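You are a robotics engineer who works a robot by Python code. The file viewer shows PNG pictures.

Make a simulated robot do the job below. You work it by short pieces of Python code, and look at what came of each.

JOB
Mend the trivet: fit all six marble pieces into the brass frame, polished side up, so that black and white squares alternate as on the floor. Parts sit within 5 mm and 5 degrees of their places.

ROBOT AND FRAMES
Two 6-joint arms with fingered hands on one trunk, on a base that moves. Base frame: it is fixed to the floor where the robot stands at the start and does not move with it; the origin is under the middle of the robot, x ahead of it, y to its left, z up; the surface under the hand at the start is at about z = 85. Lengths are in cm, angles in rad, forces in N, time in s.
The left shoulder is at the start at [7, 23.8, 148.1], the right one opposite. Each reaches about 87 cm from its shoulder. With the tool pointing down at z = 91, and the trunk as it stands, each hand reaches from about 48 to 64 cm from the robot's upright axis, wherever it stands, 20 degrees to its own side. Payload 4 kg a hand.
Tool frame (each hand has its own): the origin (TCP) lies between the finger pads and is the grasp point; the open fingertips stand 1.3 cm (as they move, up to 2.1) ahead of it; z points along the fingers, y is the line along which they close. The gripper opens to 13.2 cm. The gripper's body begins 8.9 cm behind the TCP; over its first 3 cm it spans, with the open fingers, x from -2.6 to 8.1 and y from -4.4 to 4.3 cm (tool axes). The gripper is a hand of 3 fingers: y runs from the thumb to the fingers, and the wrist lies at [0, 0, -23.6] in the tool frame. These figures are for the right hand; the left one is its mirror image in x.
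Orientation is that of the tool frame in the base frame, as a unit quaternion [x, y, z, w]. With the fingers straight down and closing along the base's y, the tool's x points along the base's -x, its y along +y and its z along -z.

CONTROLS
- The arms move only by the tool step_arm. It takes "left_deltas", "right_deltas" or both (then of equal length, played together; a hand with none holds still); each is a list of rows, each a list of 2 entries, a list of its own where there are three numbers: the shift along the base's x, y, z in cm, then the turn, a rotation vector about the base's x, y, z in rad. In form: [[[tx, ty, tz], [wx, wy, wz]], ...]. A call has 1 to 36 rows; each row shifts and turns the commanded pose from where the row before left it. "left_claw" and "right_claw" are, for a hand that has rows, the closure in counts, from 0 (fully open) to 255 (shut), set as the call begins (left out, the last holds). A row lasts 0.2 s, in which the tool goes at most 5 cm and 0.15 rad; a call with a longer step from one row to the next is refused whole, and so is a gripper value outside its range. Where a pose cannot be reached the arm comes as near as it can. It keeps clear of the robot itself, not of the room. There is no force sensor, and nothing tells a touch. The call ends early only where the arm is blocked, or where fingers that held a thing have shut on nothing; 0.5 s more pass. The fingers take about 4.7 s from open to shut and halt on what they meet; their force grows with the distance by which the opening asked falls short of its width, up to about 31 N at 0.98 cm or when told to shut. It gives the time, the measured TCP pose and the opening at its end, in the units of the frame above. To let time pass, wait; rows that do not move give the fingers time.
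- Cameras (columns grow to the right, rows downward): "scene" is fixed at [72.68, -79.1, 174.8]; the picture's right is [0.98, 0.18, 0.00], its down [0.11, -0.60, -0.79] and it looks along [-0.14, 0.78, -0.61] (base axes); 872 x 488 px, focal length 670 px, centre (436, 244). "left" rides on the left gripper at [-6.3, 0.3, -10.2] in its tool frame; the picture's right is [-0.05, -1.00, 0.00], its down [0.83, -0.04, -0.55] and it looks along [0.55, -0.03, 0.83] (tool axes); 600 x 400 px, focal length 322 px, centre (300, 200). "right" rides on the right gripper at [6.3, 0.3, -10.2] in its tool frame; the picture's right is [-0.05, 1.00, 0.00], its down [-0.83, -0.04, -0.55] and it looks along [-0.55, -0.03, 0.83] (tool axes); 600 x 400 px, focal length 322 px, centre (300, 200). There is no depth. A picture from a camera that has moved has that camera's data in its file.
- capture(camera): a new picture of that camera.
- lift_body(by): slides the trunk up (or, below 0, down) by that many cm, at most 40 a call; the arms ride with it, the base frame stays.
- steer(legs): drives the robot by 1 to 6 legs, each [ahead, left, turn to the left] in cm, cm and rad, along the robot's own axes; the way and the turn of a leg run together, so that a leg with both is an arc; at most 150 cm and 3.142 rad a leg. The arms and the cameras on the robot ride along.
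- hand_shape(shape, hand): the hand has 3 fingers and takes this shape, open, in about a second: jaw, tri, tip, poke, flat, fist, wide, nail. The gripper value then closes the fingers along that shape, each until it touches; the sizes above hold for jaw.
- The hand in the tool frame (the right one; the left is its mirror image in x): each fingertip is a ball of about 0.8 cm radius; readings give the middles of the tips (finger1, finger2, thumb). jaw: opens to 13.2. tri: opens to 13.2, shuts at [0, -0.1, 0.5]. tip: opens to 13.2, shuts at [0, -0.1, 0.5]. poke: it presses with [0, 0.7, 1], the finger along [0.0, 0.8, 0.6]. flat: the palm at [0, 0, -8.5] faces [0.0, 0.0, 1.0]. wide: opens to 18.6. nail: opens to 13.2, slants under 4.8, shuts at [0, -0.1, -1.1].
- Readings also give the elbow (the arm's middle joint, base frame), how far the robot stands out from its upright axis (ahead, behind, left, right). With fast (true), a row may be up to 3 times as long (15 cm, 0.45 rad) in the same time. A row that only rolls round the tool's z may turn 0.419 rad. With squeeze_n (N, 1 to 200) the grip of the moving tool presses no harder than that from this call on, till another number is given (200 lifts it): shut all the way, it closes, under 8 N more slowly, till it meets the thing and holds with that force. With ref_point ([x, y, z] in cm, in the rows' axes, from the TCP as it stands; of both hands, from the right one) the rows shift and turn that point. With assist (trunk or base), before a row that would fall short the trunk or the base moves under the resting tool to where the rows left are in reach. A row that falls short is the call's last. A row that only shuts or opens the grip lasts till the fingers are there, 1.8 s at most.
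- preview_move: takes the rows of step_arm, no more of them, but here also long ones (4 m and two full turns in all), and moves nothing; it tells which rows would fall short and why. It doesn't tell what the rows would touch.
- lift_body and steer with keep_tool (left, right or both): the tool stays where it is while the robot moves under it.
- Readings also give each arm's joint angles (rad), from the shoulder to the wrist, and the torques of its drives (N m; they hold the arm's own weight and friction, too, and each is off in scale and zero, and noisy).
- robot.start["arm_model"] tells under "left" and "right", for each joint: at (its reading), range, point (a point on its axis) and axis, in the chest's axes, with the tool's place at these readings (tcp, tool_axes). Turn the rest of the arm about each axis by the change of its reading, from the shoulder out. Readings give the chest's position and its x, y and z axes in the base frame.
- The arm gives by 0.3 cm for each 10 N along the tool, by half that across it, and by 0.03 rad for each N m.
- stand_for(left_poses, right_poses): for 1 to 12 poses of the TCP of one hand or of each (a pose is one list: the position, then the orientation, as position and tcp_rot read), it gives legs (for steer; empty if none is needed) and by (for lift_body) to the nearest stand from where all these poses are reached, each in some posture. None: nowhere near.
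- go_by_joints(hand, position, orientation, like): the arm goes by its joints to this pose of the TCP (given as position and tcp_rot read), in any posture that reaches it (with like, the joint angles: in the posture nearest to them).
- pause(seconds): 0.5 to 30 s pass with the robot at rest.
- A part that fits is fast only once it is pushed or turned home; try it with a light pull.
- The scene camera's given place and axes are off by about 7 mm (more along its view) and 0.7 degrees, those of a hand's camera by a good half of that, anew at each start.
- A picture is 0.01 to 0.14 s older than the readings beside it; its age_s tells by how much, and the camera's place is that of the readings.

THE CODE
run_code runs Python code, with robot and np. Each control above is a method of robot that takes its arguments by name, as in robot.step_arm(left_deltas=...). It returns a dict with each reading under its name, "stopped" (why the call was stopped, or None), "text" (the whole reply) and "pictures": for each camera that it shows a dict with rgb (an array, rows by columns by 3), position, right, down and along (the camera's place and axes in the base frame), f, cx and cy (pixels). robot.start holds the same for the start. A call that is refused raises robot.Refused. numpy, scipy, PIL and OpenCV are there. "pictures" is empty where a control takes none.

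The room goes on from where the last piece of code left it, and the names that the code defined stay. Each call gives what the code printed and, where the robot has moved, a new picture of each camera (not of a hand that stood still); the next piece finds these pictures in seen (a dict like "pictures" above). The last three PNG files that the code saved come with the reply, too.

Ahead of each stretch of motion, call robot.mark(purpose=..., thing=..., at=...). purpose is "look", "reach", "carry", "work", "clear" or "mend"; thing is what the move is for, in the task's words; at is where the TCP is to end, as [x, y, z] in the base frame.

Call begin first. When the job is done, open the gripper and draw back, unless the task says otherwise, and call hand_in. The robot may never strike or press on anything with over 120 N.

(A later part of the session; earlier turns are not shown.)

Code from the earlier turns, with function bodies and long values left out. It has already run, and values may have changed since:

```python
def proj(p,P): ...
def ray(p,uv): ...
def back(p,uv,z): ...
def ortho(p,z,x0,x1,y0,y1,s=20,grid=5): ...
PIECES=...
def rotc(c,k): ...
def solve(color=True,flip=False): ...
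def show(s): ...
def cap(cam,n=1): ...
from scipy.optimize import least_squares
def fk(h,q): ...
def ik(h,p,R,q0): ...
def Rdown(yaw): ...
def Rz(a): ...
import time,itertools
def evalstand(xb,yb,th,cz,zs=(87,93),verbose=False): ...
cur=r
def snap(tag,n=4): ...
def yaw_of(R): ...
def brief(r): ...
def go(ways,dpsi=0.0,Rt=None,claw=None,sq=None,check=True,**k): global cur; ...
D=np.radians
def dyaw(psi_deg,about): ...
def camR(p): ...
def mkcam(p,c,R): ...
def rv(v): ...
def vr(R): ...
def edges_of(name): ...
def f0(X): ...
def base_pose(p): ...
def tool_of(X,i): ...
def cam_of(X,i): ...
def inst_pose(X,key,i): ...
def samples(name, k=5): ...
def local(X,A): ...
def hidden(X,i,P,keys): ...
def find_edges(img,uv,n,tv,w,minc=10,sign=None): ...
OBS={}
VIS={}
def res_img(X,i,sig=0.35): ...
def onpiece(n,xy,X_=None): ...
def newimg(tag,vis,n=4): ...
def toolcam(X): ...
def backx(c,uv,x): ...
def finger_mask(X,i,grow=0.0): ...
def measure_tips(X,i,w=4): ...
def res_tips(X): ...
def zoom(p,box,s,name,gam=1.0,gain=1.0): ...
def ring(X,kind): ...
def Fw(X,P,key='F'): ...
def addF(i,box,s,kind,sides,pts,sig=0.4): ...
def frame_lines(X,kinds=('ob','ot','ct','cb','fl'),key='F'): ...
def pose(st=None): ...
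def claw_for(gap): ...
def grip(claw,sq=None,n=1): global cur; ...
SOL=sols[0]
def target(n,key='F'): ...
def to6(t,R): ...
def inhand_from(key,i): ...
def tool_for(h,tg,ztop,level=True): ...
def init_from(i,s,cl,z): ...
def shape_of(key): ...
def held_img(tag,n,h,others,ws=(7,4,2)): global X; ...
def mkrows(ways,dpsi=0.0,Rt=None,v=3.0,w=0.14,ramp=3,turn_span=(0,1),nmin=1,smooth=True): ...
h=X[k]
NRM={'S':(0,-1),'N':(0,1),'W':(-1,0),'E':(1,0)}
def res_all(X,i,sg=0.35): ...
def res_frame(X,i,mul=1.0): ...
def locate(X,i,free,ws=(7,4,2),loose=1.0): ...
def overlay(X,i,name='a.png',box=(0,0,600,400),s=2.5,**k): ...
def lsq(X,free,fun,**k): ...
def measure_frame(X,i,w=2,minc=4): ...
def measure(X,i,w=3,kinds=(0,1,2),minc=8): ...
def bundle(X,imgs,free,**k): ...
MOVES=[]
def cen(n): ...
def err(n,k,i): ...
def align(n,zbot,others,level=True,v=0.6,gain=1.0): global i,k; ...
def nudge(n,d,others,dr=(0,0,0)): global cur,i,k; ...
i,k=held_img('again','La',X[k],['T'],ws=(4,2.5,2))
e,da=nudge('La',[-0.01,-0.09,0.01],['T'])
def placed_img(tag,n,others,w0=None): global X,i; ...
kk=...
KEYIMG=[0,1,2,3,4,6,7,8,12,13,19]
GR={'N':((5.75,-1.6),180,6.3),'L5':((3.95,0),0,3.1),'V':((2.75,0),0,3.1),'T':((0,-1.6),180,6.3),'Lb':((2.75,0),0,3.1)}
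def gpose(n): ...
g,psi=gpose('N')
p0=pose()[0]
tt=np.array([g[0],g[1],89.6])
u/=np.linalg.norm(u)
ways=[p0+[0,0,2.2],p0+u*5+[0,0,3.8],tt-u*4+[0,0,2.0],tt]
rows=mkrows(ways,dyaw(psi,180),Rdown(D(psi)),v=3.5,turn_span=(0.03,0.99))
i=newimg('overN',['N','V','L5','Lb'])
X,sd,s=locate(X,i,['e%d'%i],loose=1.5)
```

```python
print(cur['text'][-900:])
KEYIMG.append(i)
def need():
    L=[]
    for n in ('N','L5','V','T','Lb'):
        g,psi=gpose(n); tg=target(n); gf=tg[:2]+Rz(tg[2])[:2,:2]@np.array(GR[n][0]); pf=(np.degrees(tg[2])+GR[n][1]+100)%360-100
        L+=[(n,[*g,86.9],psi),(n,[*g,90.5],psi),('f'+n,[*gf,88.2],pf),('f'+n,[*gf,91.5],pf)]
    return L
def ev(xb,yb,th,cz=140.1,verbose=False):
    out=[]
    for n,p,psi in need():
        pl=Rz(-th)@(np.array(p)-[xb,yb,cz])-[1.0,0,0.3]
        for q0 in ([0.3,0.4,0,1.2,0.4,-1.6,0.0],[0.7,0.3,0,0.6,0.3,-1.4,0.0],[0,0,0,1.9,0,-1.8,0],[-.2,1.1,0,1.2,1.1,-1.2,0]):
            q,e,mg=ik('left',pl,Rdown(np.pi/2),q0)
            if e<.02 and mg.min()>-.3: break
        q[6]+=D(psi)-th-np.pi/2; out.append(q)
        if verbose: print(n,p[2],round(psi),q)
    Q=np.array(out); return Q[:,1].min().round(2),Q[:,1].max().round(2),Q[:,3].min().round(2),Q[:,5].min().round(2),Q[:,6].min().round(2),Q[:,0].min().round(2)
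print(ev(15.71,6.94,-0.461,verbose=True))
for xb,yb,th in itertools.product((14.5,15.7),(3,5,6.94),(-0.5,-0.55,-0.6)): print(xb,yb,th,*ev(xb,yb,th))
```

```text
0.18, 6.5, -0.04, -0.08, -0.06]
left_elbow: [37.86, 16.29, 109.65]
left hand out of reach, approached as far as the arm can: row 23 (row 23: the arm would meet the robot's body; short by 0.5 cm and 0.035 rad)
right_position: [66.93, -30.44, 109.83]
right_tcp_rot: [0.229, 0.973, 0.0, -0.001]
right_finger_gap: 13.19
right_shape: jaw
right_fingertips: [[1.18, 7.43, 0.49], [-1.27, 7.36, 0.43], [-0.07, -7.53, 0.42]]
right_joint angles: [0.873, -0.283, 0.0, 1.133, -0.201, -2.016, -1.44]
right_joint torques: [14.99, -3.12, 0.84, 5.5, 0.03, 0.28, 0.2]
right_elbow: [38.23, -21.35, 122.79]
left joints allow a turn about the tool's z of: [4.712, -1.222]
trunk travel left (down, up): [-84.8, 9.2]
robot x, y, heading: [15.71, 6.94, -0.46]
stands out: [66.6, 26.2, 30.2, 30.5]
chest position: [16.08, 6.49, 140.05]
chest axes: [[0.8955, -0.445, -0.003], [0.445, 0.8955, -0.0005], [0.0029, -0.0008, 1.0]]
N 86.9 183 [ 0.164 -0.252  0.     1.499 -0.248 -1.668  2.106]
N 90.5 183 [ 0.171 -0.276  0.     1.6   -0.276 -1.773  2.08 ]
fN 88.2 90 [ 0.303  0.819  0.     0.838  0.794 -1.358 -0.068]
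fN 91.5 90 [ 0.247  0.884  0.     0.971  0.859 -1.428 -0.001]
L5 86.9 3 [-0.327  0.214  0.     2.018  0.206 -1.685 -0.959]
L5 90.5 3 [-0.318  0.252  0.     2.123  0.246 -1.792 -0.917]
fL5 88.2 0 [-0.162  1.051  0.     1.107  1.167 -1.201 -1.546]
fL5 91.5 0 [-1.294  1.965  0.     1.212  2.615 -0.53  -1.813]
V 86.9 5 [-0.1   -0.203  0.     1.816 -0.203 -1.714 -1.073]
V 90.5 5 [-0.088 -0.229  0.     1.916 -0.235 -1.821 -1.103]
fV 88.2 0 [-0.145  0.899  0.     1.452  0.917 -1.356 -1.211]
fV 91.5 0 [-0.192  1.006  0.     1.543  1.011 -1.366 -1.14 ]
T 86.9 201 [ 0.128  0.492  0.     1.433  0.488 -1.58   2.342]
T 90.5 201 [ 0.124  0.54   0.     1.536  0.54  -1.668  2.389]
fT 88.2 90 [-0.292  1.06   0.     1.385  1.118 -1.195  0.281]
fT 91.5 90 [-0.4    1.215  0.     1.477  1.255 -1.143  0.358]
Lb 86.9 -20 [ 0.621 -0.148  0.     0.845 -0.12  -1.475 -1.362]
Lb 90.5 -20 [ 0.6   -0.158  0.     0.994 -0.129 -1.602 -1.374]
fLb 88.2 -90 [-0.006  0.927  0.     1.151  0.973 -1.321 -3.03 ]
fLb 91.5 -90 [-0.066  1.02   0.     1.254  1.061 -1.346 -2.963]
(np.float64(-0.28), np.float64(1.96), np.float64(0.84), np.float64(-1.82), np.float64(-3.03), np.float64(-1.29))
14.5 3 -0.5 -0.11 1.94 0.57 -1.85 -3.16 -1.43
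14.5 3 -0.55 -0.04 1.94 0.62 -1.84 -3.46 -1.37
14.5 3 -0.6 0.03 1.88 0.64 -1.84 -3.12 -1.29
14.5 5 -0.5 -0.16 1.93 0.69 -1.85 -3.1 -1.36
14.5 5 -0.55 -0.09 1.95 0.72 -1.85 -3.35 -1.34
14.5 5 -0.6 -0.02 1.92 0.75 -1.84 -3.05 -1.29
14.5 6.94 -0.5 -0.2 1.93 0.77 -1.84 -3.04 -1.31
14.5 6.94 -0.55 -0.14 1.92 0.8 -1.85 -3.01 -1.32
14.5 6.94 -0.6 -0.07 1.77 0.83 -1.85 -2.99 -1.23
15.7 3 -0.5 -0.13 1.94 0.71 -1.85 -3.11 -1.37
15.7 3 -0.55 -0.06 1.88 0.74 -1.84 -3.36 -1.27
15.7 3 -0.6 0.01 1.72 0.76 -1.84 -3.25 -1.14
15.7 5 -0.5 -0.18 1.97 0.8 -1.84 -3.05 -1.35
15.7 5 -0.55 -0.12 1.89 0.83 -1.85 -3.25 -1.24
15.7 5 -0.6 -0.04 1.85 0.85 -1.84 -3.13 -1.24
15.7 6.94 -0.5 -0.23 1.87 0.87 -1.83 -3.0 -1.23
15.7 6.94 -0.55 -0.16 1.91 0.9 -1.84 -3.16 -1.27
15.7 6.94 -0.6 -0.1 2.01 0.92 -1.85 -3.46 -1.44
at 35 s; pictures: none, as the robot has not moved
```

```python
def ev(xb,yb,th,cz=140.1,verbose=False):
    out=[]
    for n,p,psi in need():
        best=None
        for q0 in ([0.3,0.4,0,1.2,0.4,-1.6,0.0],[0.7,0.3,0,0.6,0.3,-1.4,0.0],[0,0,0,1.9,0,-1.8,0],[-.2,1.1,0,1.2,1.1,-1.2,-.3]):
            pl=Rz(-th)@(np.array(p)-[xb,yb,cz])-[1.0,0,0.3]
            q,e,mg=ik('left',pl,Rdown(np.pi/2),q0)
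            if e<.02 and mg.min()>-.3 and (best is None or q[1]<best[1]): best=q
        q=best if best is not None else np.full(7,np.nan); q[6]+=D(psi)-th-np.pi/2; out.append(q)
        if verbose: print(n,p[2],round(psi),q)
    Q=np.array(out); return Q[:,1].min().round(2),Q[:,1].max().round(2),Q[:,3].min().round(2),Q[:,5].min().round(2),Q[:,6].min().round(2),Q[:,0].min().round(2)
for xb,yb,th,cz in itertools.product((13.5,14.5,15.7),(5,6.94),(-0.55,-0.59),(140.1,142.5)): print(xb,yb,th,cz,*ev(xb,yb,th,cz))
```

```text
13.5 5 -0.55 140.1 -0.07 1.48 0.62 -1.85 -3.1 -0.75
13.5 5 -0.55 142.5 -0.07 1.25 0.4 -1.77 -3.17 -0.51
13.5 5 -0.59 140.1 nan nan nan nan nan nan
13.5 5 -0.59 142.5 -0.01 1.37 0.45 -1.77 -3.15 -0.71
13.5 6.94 -0.55 140.1 -0.12 1.43 0.72 -1.85 -3.05 -0.68
13.5 6.94 -0.55 142.5 -0.11 1.23 0.55 -1.77 -3.1 -0.48
13.5 6.94 -0.59 140.1 nan nan nan nan nan nan
13.5 6.94 -0.59 142.5 -0.06 1.35 0.59 -1.77 -3.09 -0.67
14.5 5 -0.55 140.1 nan nan nan nan nan nan
14.5 5 -0.55 142.5 -0.09 1.31 0.56 -1.77 -3.13 -0.61
14.5 5 -0.59 140.1 nan nan nan nan nan nan
14.5 5 -0.59 142.5 -0.03 1.48 0.59 -1.77 -3.11 -0.87
14.5 6.94 -0.55 140.1 nan nan nan nan nan nan
14.5 6.94 -0.55 142.5 -0.13 1.28 0.67 -1.77 -3.07 -0.57
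14.5 6.94 -0.59 140.1 nan nan nan nan nan nan
14.5 6.94 -0.59 142.5 -0.08 1.44 0.7 -1.77 -3.05 -0.81
15.7 5 -0.55 140.1 nan nan nan nan nan nan
15.7 5 -0.55 142.5 -0.11 1.4 0.7 -1.77 -3.08 -0.75
15.7 5 -0.59 140.1 nan nan nan nan nan nan
15.7 5 -0.59 142.5 nan nan nan nan nan nan
15.7 6.94 -0.55 140.1 nan nan nan nan nan nan
15.7 6.94 -0.55 142.5 -0.15 1.36 0.78 -1.77 -3.02 -0.69
15.7 6.94 -0.59 140.1 nan nan nan nan nan nan
15.7 6.94 -0.59 142.5 nan nan nan nan nan nan
at 35 s; pictures: none, as the robot has not moved
```

```python
_go=go
def go(ways,dpsi=0.0,Rt=None,claw=None,sq=None,**k):
    tx=robot.preview_move(left_deltas=mkrows(ways,dpsi,Rt,**k))['text']
    if not tx.startswith('every row is in reach'): raise RuntimeError(tx)
    return _go(ways,dpsi,Rt,claw,sq,**k)
cur=robot.steer(legs=[[-2.07,-1.43,-0.094]]); brief(cur); print(cur['robot x, y, heading'],cur['stands out'])
def look(tag,vis,loose=1.5):
    global i,X
    i=newimg(tag,vis); X,sd,s=locate(X,i,['e%d'%i],loose=loose); t,R=tool_of(X,i)
    print(i,tag,'e',X['e%d'%i],'tool',t,'psi %.2f'%np.degrees(yaw_of(R)),R[:,2],'rms %.2f'%np.sqrt(np.mean(s.fun**2)),[(o[0],len(o[1])) for o in OBS[i]])
look('overN2',['N','V','L5','Lb']); KEYIMG.append(i)
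def rebundle(extra=()):
    global X
    ks=sorted({q for j in KEYIMG for q in VIS[j]})
    free=['m','rb','pitch','zt','zf','sh','shb','th','bias','F','G']+ks+['e%d'%j for j in KEYIMG]+list(extra)
    for j in KEYIMG: measure(X,j,2,minc=6); measure_frame(X,j,2.2)
    X,sd,s=bundle(X,KEYIMG,free)
    for f in free:
        if not f.startswith('e'): print(f,np.round(X[f],4),np.round(sd[f],3))
    print('rms',np.sqrt(np.mean(s.fun**2)))
rebundle()
g,psi=gpose('N'); print(g,psi)
print(robot.preview_move(left_deltas=mkrows([[g[0],g[1],88.8],[g[0],g[1],86.85]],dyaw(psi,20),Rdown(D(psi))))['text'])
```

```text
stopped None t 36.9 p [62.52 -2.39 91.35] psi 161.70 z axis [-0.005  0.005 -1.   ] gap 7.57 tips [[-1.24, 4.56, 0.53], [1.26, 4.7, 0.53], [-0.01, -4.61, 0.43]] 
 q [0.175, -0.169, 0.0, 1.667, -0.175, -1.843, 1.787] tq [10.16, -1.64, 0.24, 6.01, 0.08, 0.11, 0.05] chest [13.37, 6.22, 140.19]
[12.87, 6.09, -0.555] [66.5, 26.3, 30.0, 30.6]
21 overN2 e [ 0.042 -0.11   0.     0.002 -0.002  0.001] tool [62.568 -2.514 91.367] psi 161.73 [-0.003  0.006 -1.   ] rms 0.71 [('N', 74), ('V', 23), ('L5', 5)]
m [-0.659  0.555  0.095  0.001  0.001 -0.   ] [0.021 0.021 0.05  0.001 0.001 0.002]
rb [0.799 0.831] [0.025 0.03 ]
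pitch 3.2003 0.003
zt 87.0149 0.055
zf 87.706 0.057
sh 0.0572 0.002
shb 0.0899 0.005
th 1.5237 0.009
bias 0.0673 0.017
F [77.317 44.905 -0.007] [0.048 0.037 0.002]
G [ 8.738  8.029  0.119 85.413 86.161 86.727 86.857] [0.015 0.017 0.013 0.064 0.059 0.059 0.059]
L5 [52.96  17.703  0.056] [0.027 0.034 0.002]
La [77.946  3.944  0.378] [0.026 0.024 0.002]
La#12 [ 2.855  0.043  0.164 -0.001  0.007  1.561] [0.023 0.023 0.052 0.004 0.003 0.002]
La#13 [ 2.852  0.037  0.165 -0.002  0.008  1.56 ] [0.023 0.023 0.052 0.004 0.003 0.002]
La.2 [77.897  7.105  0.303] [0.024 0.024 0.002]
La@ [83.695 38.452  1.572] [0.04  0.034 0.002]
Lb [73.24  -4.704 -0.352] [0.035 0.028 0.002]
N [58.635  0.042  0.054] [0.032 0.031 0.002]
T [74.809 25.965  0.373] [0.024 0.021 0.002]
V [56.079  5.578  0.086] [0.029 0.032 0.002]
rms 0.47581487948288315
[64.463 -1.247] 183.07788721092862
every row is in reach
left fingertips at the last pose, as now bent (base frame): [[65.6, 3.4, 86.3], [63.2, 3.3, 86.3], [64.9, -5.8, 86.4]]
at 37 s; pictures: scene, right, left
```

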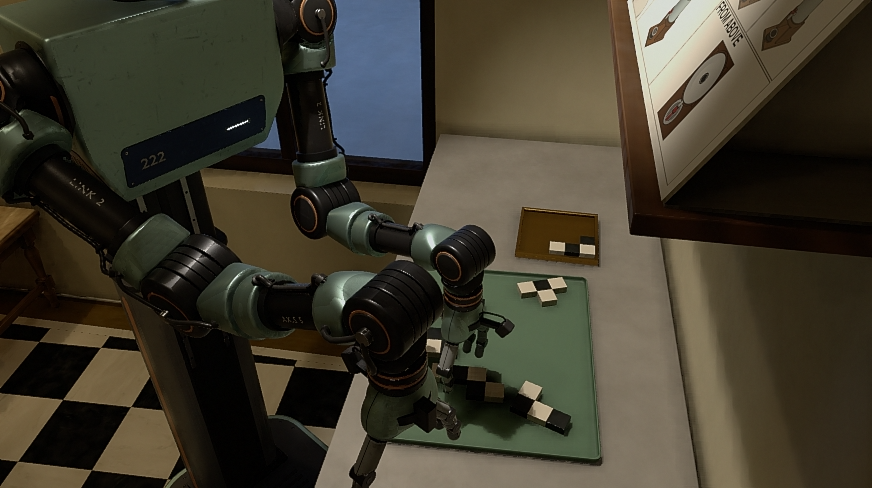

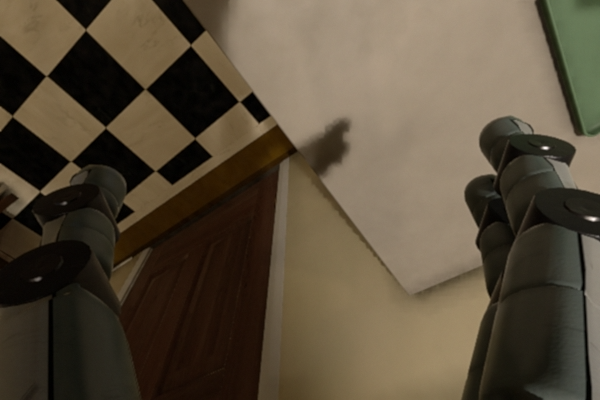

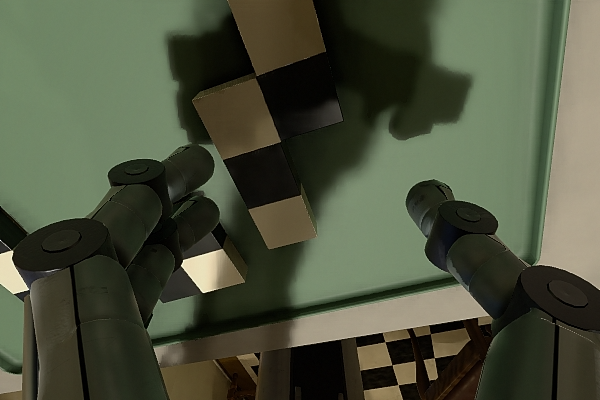

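```python
def descend_and_grip(n,others,hz=0.14,sq=24):
    global i,k,h
    g,psi=gpose(n)
    go([[g[0],g[1],X['zt']-hz]],dyaw(psi,0),Rdown(D(psi)),v=1.0)
    look('at '+n,[n]+others)
    h=inhand_from(n,i); G_=np.r_[GR[shape_of(n)][0],0]; off=h[:3]+rv([0,0,h[5]])@G_; print('   grasp point in the tool',off)
    assert abs(off[0])<0.3 and abs(off[1])<0.35 and off[2]>hz-0.07,off
    grip(255,sq)
    h[1]+=0.05-off[1]
    i,k=held_img('grip '+n,shape_of(n),h,others); h=X[k].copy()
go([[g[0],g[1],88.8]],dyaw(psi,20),Rdown(D(psi)),v=1.5)
look('overN3',['N','V','L5'])
descend_and_grip('N',['V','L5'])
t,R=tool_for(h,target('N'),89.9,False); print(t,np.degrees(yaw_of(R)))
robot.mark(purpose='carry',thing='marble piece (zigzag)',at=[t[0],t[1],88.25])
go([pose()[0]+[0,0,1.2]],v=0.62)
i,k=held_img('liftN','N',h,['V','L5']); print(X[k]-h)
overlay(X,i)
```

```text
4 rows
stopped None t 38.1 p [64.61 -1.29 88.81] psi -177.02 z axis [-0.002 -0.    -1.   ] gap 7.58 tips [[-1.24, 4.56, 0.53], [1.26, 4.7, 0.53], [-0.01, -4.61, 0.43]] 
 q [0.19, -0.096, 0.0, 1.576, -0.096, -1.766, 2.175] tq [9.48, -1.15, 0.22, 6.07, 0.12, 0.07, -0.04] chest [13.48, 6.17, 140.15]
22 overN3 e [-0.03  -0.043  0.024  0.001 -0.001  0.001] tool [64.548 -1.25  88.839] psi -177.00 [-0.     0.002 -1.   ] rms 0.68 [('N', 83), ('V', 13)]
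2 rows
stopped None t 38.9 p [64.64 -1.37 86.77] psi -176.56 z axis [-0.002 -0.004 -1.   ] gap 7.57 tips [[-1.24, 4.56, 0.53], [1.26, 4.7, 0.53], [-0.01, -4.61, 0.43]] 
 q [0.185, -0.089, 0.0, 1.522, -0.084, -1.702, 2.187] tq [9.51, -1.95, 0.29, 5.46, 0.08, 0.03, -0.03] chest [13.46, 6.2, 140.15]
23 at N e [-0.091  0.051  0.053  0.    -0.002  0.   ] tool [64.562 -1.26  86.848] psi -176.62 [ 0.    -0.003 -1.   ] rms 0.70 [('N', 89), ('V', 10)]
   grasp point in the tool [ 0.098 -0.018  0.173]
stopped None t 40.8 p [64.64 -1.37 86.74] psi -176.56 z axis [-0.002 -0.002 -1.   ] gap 5.7 tips [[-1.29, 3.76, 0.44], [1.26, 3.75, 0.58], [-0.01, -3.57, 0.37]] 
 q [0.187, -0.089, 0.0, 1.518, -0.086, -1.702, 2.187] tq [10.01, -0.97, 0.28, 5.81, 0.29, 0.57, 0.0] chest [13.46, 6.2, 140.15]
24 grip N in hand [ 5.832 -1.72   0.21   0.006 -0.     3.138] +- [0.005 0.005 0.007 0.004 0.002 0.001] 
   world [58.71   0.103 87.052 -0.008  0.002  0.055] tool [64.632 -1.271 86.831] n [('N#24', 75), ('V', 8)] rms 0.65
[82.051 45.456 89.69 ] 89.7993310255204
2 rows
stopped None t 41.6 p [64.48 -1.32 88.1 ] psi -176.68 z axis [ 0.    -0.008 -1.   ] gap 5.7 tips [[-1.29, 3.76, 0.44], [1.26, 3.75, 0.58], [-0.01, -3.57, 0.37]] 
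 q [0.183, -0.093, 0.0, 1.56, -0.086, -1.737, 2.183] tq [11.13, -1.27, 0.25, 6.67, 0.08, -0.04, -0.02] chest [13.49, 6.18, 140.14]
25 liftN in hand [ 5.823 -1.718  0.196  0.008  0.001  3.137] +- [0.006 0.005 0.009 0.004 0.002 0.001] 
   world [58.563  0.102 88.189 -0.015 -0.001  0.053] tool [64.476 -1.276 88.   ] n [('N#25', 68), ('V', 8), ('L5', 1)] rms 0.65
[-0.009  0.002 -0.014  0.001  0.001 -0.001]
at 42 s; pictures: scene, left, a.png
```

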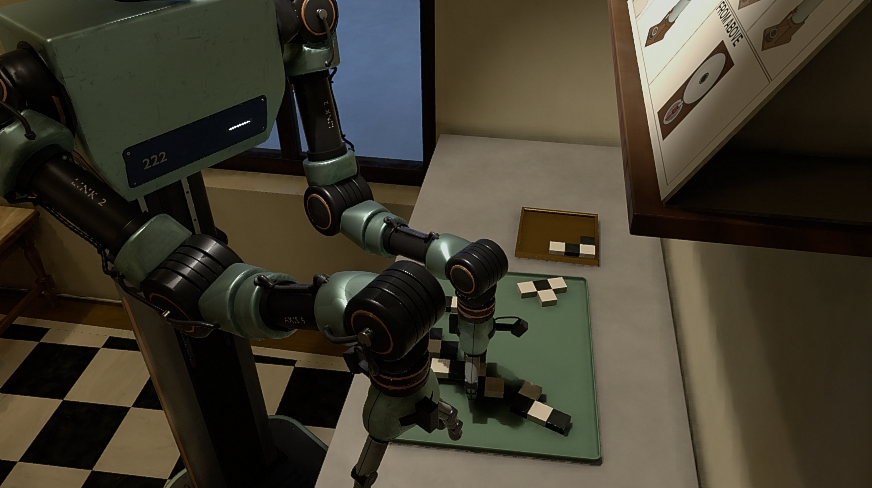

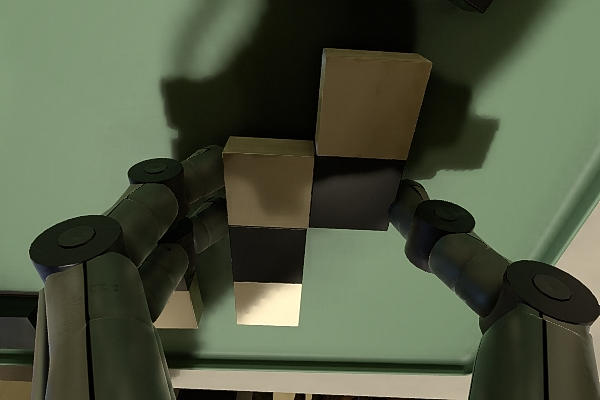

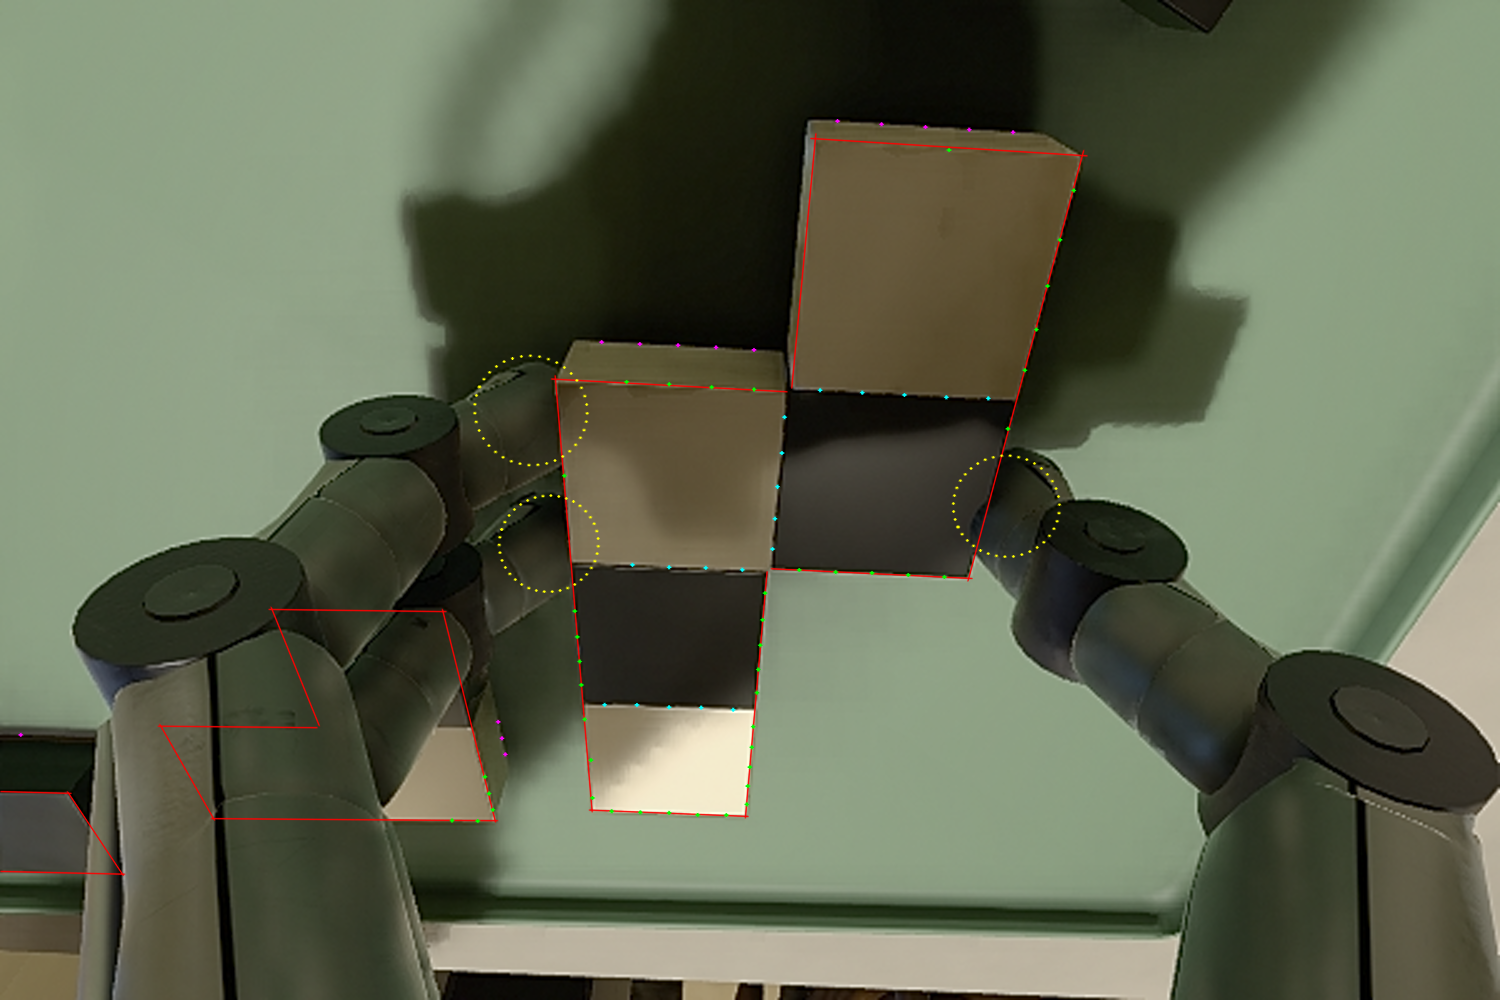

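```python
def carry(n,about,zbot,others,zc=90.1,v=1.7):
    global i,k
    t,R=tool_for(X[k],target(n),zbot+X['th'],True); p0=pose()[0]; u=t-p0; u[2]=0; u/=np.linalg.norm(u)
    a=p0.copy(); a[2]=89.2; b=p0+4*u; b[2]=zc; c=t-3*u; c[2]=zc
    h0=X[k].copy()
    go([a,b,c,t],dyaw(np.degrees(yaw_of(R)),about),R,v=v,turn_span=(0.025,1),w=0.1)
    i,k=held_img('overF '+n,n,X[k],others); print('   slip',X[k]-h0); return err(n,k,i)
carry('N',-90,88.15,['La@'])
overlay(X,i)
```

```text
32 rows
stopped None t 48.9 p [82.23 45.3  89.46] psi 89.76 z axis [ 0.008 -0.003 -1.   ] gap 5.7 tips [[-1.29, 3.76, 0.44], [1.26, 3.75, 0.58], [-0.01, -3.57, 0.37]] 
 q [0.251, 0.932, 0.0, 0.785, 0.932, -1.325, -0.079] tq [7.88, 14.79, 0.26, 4.1, 0.14, -0.06, 0.04] chest [13.62, 6.39, 140.2]
26 overF N in hand [ 5.836 -1.714  0.196 -0.     0.001  3.136] +- [0.005 0.007 0.011 0.003 0.002 0.001] 
   world [83.929 51.23  89.569 -0.005 -0.007 -1.582] tool [82.181 45.404 89.382] n [('N#26', 65), ('La@', 31)] rms 0.65
   slip [ 0.013  0.004 -0.    -0.008  0.    -0.   ]
   ERR dx 0.129 dy -0.054  dyaw -0.23 deg  tilt [-0.005 -0.007]  bottom z 88.03..88.10
at 49 s; pictures: scene, left, a.png
```

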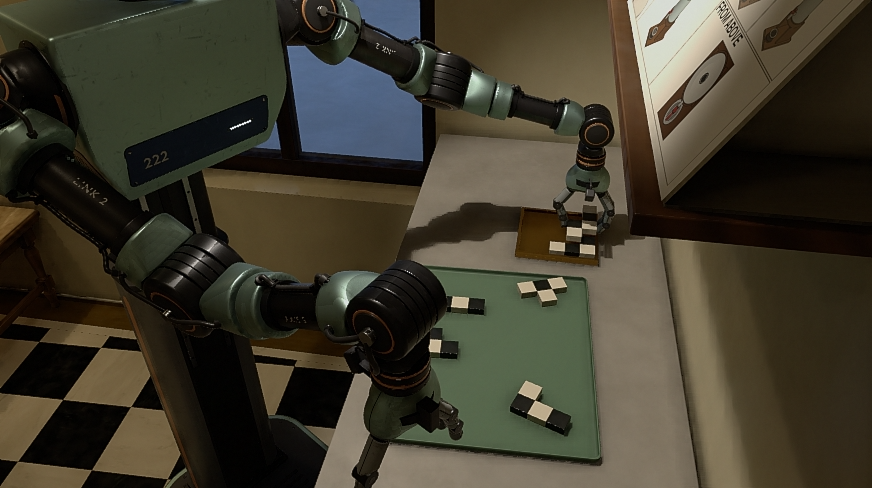

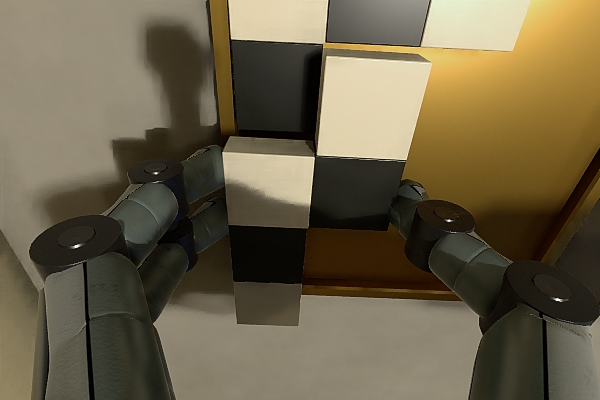

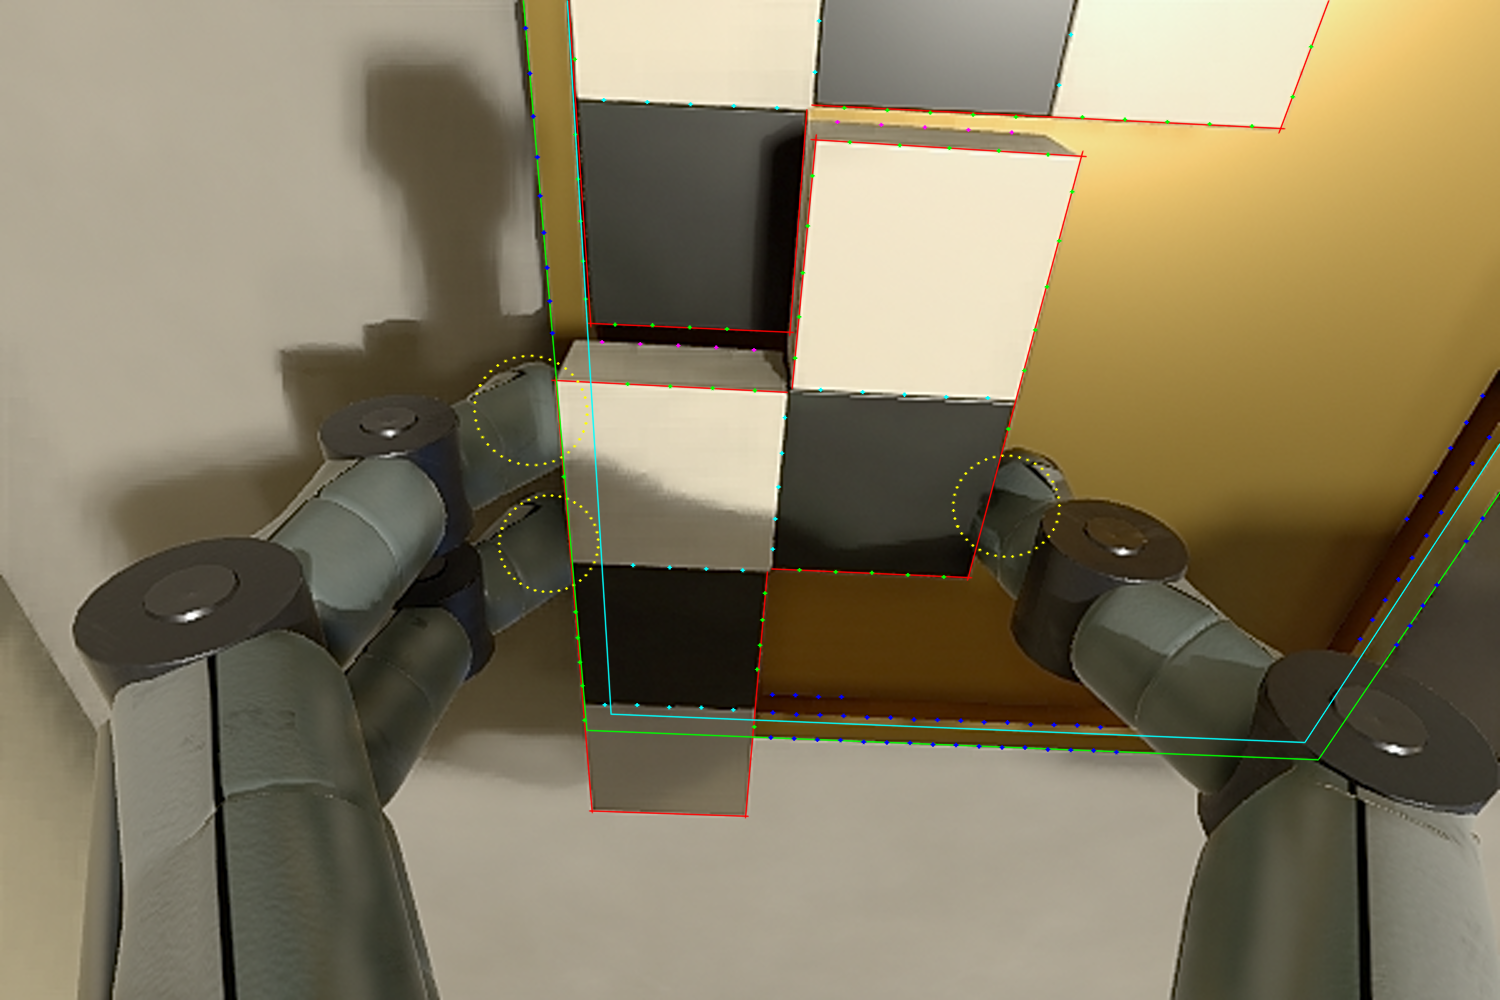

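```python
KEYIMG.append(i); rebundle()
GRID={c:n for n,q in SOL.items() for c in q[4]}
def gaps(poses,only=None):
    """poses: name->(x,y,theta); signed gaps at the ends of each shared cell edge"""
    out={}
    def pt(n,gxy,nrm):
        _,k_,ox,oy,_=SOL[n]; q=Rz(-k_*np.pi/2)[:2,:2]@((np.array(gxy)-[ox,oy])*X['pitch']-np.array(nrm)*X['sh'])
        w=poses[n][:2]+Rz(poses[n][2])[:2,:2]@q; return Rz(-X['F'][2])[:2,:2]@(w-X['F'][:2])
    for (x,y),n in GRID.items():
        if n not in poses or (only and n!=only): continue
        for d,nr in NRM.items():
            m=GRID.get((x+nr[0],y+nr[1]),'wall'); nr=np.array(nr,float)
            if m==n or (m!='wall' and m not in poses): continue
            for u in (-.5,.5):
                gq=np.array([x,y])+nr/2+u*np.array([-nr[1],nr[0]]); a=pt(n,gq,nr)@nr
                out.setdefault((n,d,m),[]).append((X['G'][1] if m=='wall' else pt(m,gq,-nr)@nr)-a)
    return out
def placed(): return {n:X[n+'@'] for n in PIECES if n+'@' in X}
def now_pose(k,i):
    t,R=inst_pose(X,k,i); b=t+R@[0,0,-X['th']]; return np.array([b[0],b[1],yaw_of(R)])
def pg(n,ps): print('   gaps(mm)',{a[1]+':'+a[2]:(round(float(min(v))*10,1),round(float(max(v))*10,1)) for a,v in gaps(dict(placed(),**{n:ps}),n).items()})
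err('N',k,i); pg('N',now_pose(k,i)); pg('N',target('N')); pg('La',X['La@'])
```

```text
m [-0.649  0.555  0.103  0.001  0.001  0.001] [0.019 0.019 0.049 0.001 0.001 0.001]
rb [0.798 0.839] [0.024 0.029]
pitch 3.2003 0.003
zt 87.0096 0.054
zf 87.6991 0.055
sh 0.0577 0.002
shb 0.0897 0.005
th 1.5232 0.009
bias 0.0615 0.017
F [77.346 44.89  -0.008] [0.037 0.032 0.001]
G [ 8.737  8.027  0.12  85.411 86.154 86.723 86.851] [0.012 0.015 0.013 0.063 0.057 0.057 0.057]
L5 [52.969 17.716  0.055] [0.026 0.031 0.002]
La [77.938  3.937  0.377] [0.025 0.023 0.001]
La#12 [ 2.865  0.035  0.156 -0.001  0.007  1.56 ] [0.021 0.021 0.052 0.004 0.003 0.002]
La#13 [ 2.862  0.03   0.158 -0.001  0.009  1.56 ] [0.021 0.021 0.052 0.004 0.003 0.002]
La.2 [77.891  7.097  0.302] [0.024 0.023 0.002]
La@ [83.714 38.433  1.572] [0.032 0.028 0.002]
Lb [73.226 -4.705 -0.353] [0.033 0.027 0.002]
N [58.627  0.053  0.053] [0.031 0.03  0.001]
N#26 [ 5.845 -1.724  0.188  0.     0.001  3.135] [0.021 0.024 0.052 0.003 0.002 0.002]
T [74.821 25.958  0.372] [0.02  0.019 0.002]
V [56.077  5.59   0.085] [0.029 0.03  0.002]
rms 0.4918286390960049
   ERR dx 0.128 dy -0.056  dyaw -0.23 deg  tilt [-0.005 -0.007]  bottom z 88.02..88.09
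   gaps(mm) {'N:wall': (1.1, 1.2), 'E:wall': (-1.0, -0.6), 'S:La': (0.6, 1.5), 'E:La': (-0.5, -0.1)}
   gaps(mm) {'N:wall': (0.6, 0.6), 'E:wall': (0.6, 0.6), 'S:La': (1.3, 1.9), 'E:La': (0.6, 1.0)}
   gaps(mm) {'S:wall': (0.0, 1.0), 'E:wall': (0.5, 1.1)}
at 49 s; pictures: none, as the robot has not moved
```

```python
_target=target
TG={}
def retarget():
    names=[n for n in PIECES if n+'@' not in X]; T0={n:_target(n) for n in names}
    def fun(x):
        ps=dict(placed()); ps.update({n:T0[n]+x[3*j:3*j+3] for j,n in enumerate(names)})
        return np.concatenate([np.exp(-(np.array(v)+(0.04 if a[2]=='wall' else 0))/0.08)*(1.41 if a[2]=='wall' else 1) for a,v in gaps(ps).items()])
    s=least_squares(fun,np.zeros(3*len(names)))
    for j,n in enumerate(names): TG[n]=T0[n]+s.x[3*j:3*j+3]
def target(n,key='F'): return TG[n] if n in TG else _target(n)
retarget(); pg('N',target('N')); print(target('N')-_target('N'))
e,da=align('N',87.8,['La@'],v=0.2); pg('N',now_pose(k,i))
def mingap(n): return min(min(v)+(0.05 if a[2]=='wall' else 0) for a,v in gaps(dict(placed(),**{n:now_pose(k,i)}),n).items())
if mingap('N')>-0.01:
    e,da=align('N',87.0,['La@'],v=0.3,gain=0.7); pg('N',now_pose(k,i))
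overlay(X,i)
```

```text
gaps(mm) {'N:wall': (0.9, 0.9), 'E:wall': (0.8, 0.9), 'S:La': (1.0, 1.5), 'E:La': (0.9, 1.2)}
[-0.03  -0.033  0.001]
2 rows
stopped None t 49.6 p [82.08 45.48 89.28] psi 89.76 z axis [ 0.003  0.006 -1.   ] gap 5.7 tips [[-1.29, 3.76, 0.44], [1.26, 3.75, 0.58], [-0.01, -3.57, 0.37]] 
 q [0.248, 0.93, 0.0, 0.784, 0.923, -1.325, -0.077] tq [8.69, 14.42, 0.19, 3.83, 0.04, 0.1, -0.04] chest [13.62, 6.39, 140.19]
27 align N in hand [ 5.844 -1.724  0.188  0.001  0.001  3.136] +- [0.005 0.007 0.011 0.003 0.002 0.001] 
   world [83.782 51.389 89.423  0.003 -0.003 -1.583] tool [82.02  45.556 89.206] n [('N#27', 65), ('La@', 31)] rms 0.66
   asked [-0.14   0.013 -0.259] [0.005 0.007 0.005] got [-0.182  0.181 -0.18 ] [ 0.008  0.004 -0.   ]
   ERR dx -0.034 dy 0.169  dyaw -0.29 deg  tilt [ 0.003 -0.003]  bottom z 87.86..87.91
   gaps(mm) {'N:wall': (-0.8, -0.6), 'E:wall': (0.9, 1.3), 'S:La': (2.5, 3.4), 'E:La': (1.4, 1.8)}
at 50 s; pictures: scene, a.png
```

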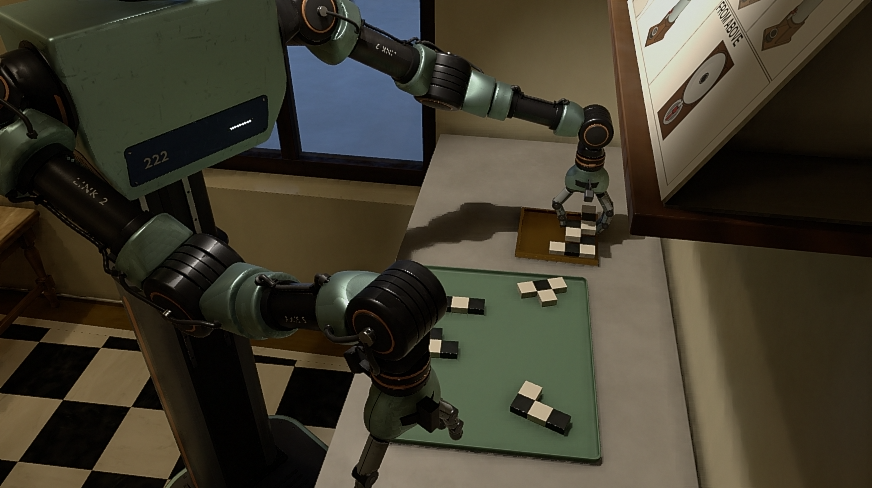

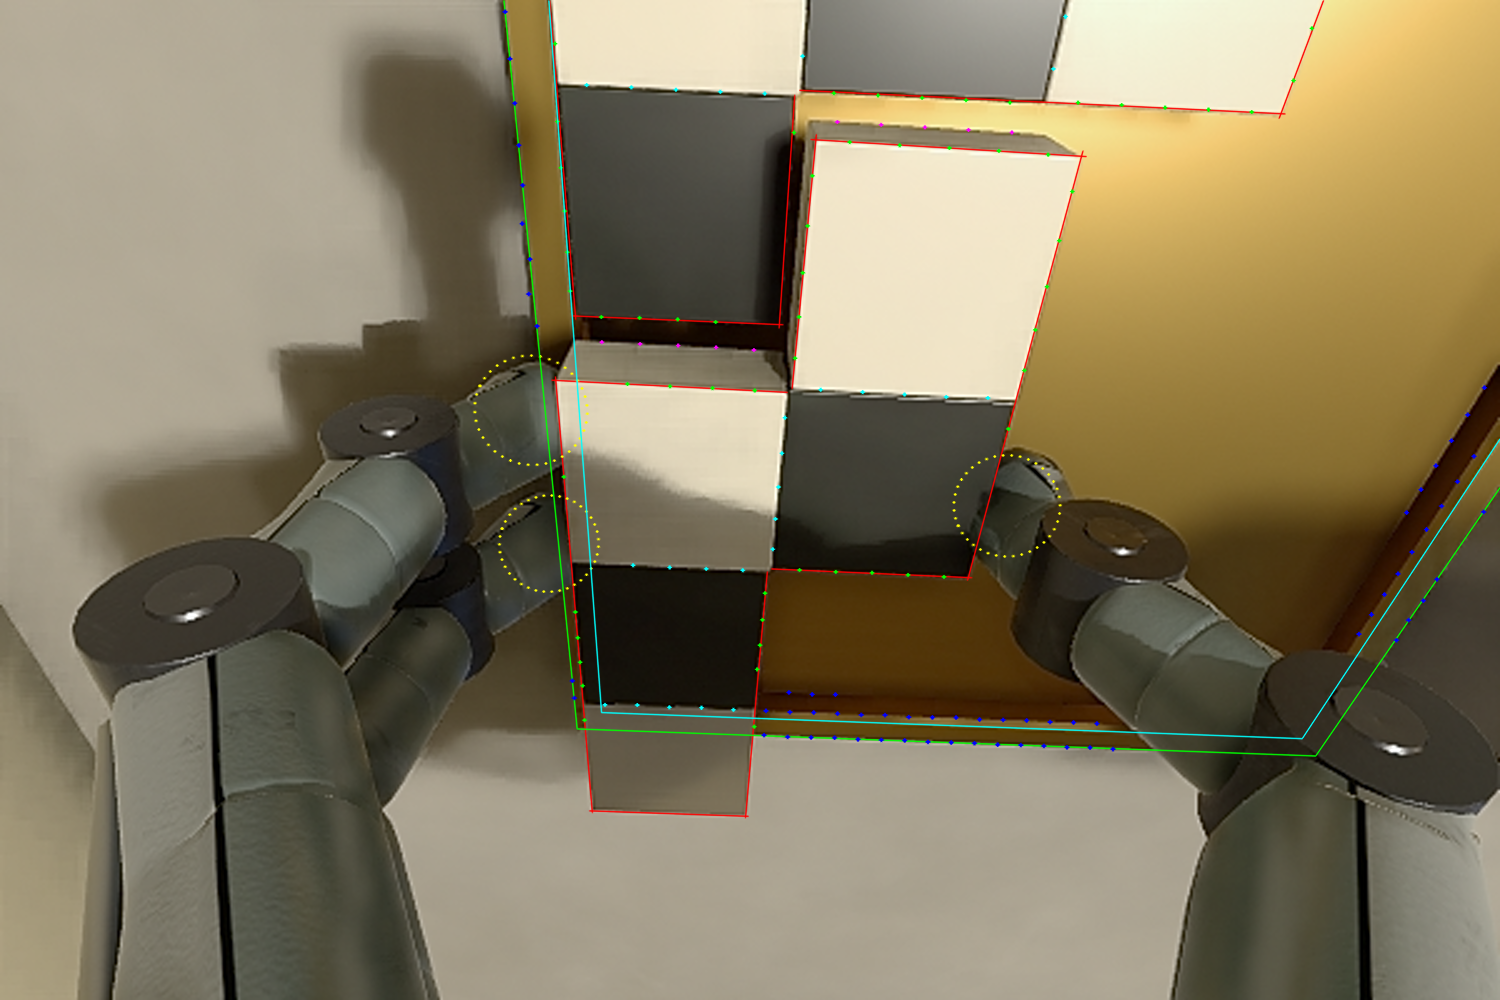

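```python
def lower(n,zbot,others,gain=0.9,v=0.3,ygain=1.0):
    global i,k,cur
    t,R=inst_pose(X,k,i); tg=target(n); c=t+R@np.r_[cen(n),-X['th']]
    d=np.r_[tg[:2],zbot]+Rz(tg[2])@np.r_[cen(n),0]-c; d[:2]*=gain; da=-ygain*((yaw_of(R)-tg[2]+np.pi)%(2*np.pi)-np.pi)
    p0,R0_=pose(); d-=np.cross([0,0,da],c-p0)
    m=max(1,int(np.ceil(abs(d[2])/v)))
    rows=[[[float(d[0]*(j==0)),float(d[1]*(j==0)),float(d[2]/m)],[0,0,float(da*(j==0))]] for j in range(m)]
    cur=robot.step_arm(left_deltas=rows); brief(cur)
    i,k=held_img('lower '+n,n,X[k],others,ws=(4,2.5,2)); p1,R1=pose()
    MOVES.append((d,p1-p0,np.array([0,0,da]),vr(R1@R0_.T))); print('   asked',MOVES[-1][0],MOVES[-1][2],'got',MOVES[-1][1],MOVES[-1][3])
    r_=err(n,k,i); pg(n,now_pose(k,i)); return r_
e,da=lower('N',87.02,['La@'])
```

```text
stopped None t 50.7 p [82.04 45.48 88.22] psi 90.16 z axis [ 0.003  0.003 -1.   ] gap 5.7 tips [[-1.29, 3.76, 0.44], [1.26, 3.75, 0.58], [-0.01, -3.57, 0.37]] 
 q [0.283, 0.906, 0.0, 0.733, 0.894, -1.307, -0.094] tq [8.67, 13.78, 0.21, 3.93, -0.02, 0.09, -0.03] chest [13.62, 6.39, 140.19]
28 lower N in hand [ 5.843 -1.726  0.191  0.002  0.     3.136] +- [0.005 0.005 0.011 0.003 0.002 0.001] 
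   world [83.774 51.232 88.482  0.003 -0.001 -1.574] tool [82.067 45.385 88.268] n [('N#28', 60), ('La@', 22)] rms 0.57
   asked [ 0.034 -0.154 -0.862] [0.    0.    0.005] got [ 0.046 -0.172 -0.939] [-0.001  0.     0.01 ]
   ERR dx 0.005 dy 0.000  dyaw 0.25 deg  tilt [ 0.003 -0.001]  bottom z 86.92..86.97
   gaps(mm) {'N:wall': (0.8, 0.9), 'E:wall': (0.6, 1.1), 'S:La': (1.1, 1.4), 'E:La': (0.7, 0.8)}
at 51 s; pictures: scene, left
```

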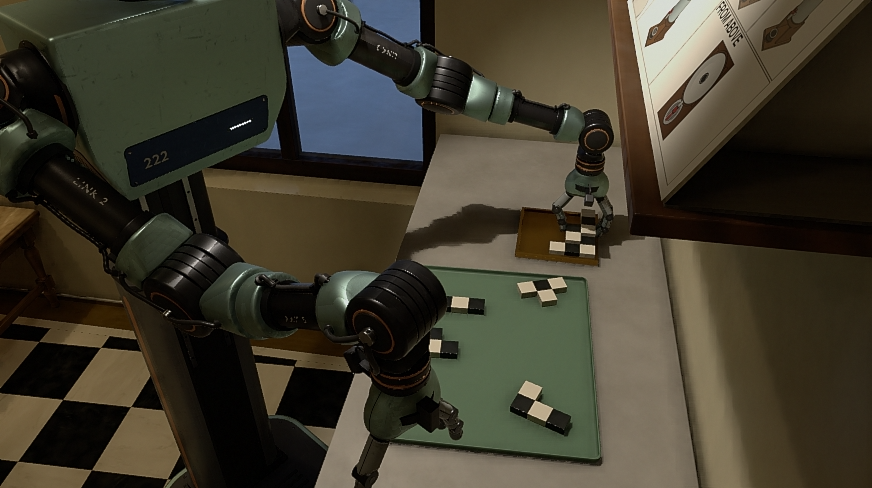

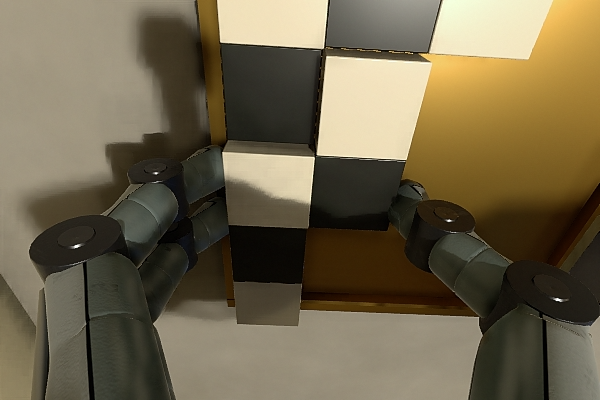

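```python
robot.mark(purpose='clear',thing='marble piece (zigzag)',at=(pose()[0]+[0,0,3]).tolist())
grip(claw_for(7.1))
kk=placed_img('N down','N',['La@']); pg('N',X[kk][[0,1,5]]); overlay(X,i)
```

```text
stopped None t 51.8 p [82.06 45.48 88.25] psi 90.16 z axis [ 0.004  0.004 -1.   ] gap 7.04 tips [[-1.21, 4.35, 0.48], [1.25, 4.34, 0.53], [0.02, -4.43, 0.36]] 
 q [0.286, 0.906, 0.0, 0.73, 0.892, -1.307, -0.096] tq [7.8, 13.32, 0.17, 3.83, 0.09, 0.01, 0.03] chest [13.6, 6.37, 140.2]
29 N down [83.746 51.172 87.719  0.004 -0.006  4.708] [0.008 0.006 0.014 0.002 0.003 0.001] tool [82.104 45.381 88.29 ] [('N!29', 73), ('La@', 37)] rms 0.79
   ERR dx -0.023 dy -0.057  dyaw 0.17 deg  tilt [ 0.004 -0.006]  bottom z 86.13..86.21
   gaps(mm) {'N:wall': (1.4, 1.6), 'E:wall': (1.1, 1.4), 'S:La': (0.4, 0.8), 'E:La': (1.1, 1.3)}
at 52 s; pictures: scene, left, a.png
```

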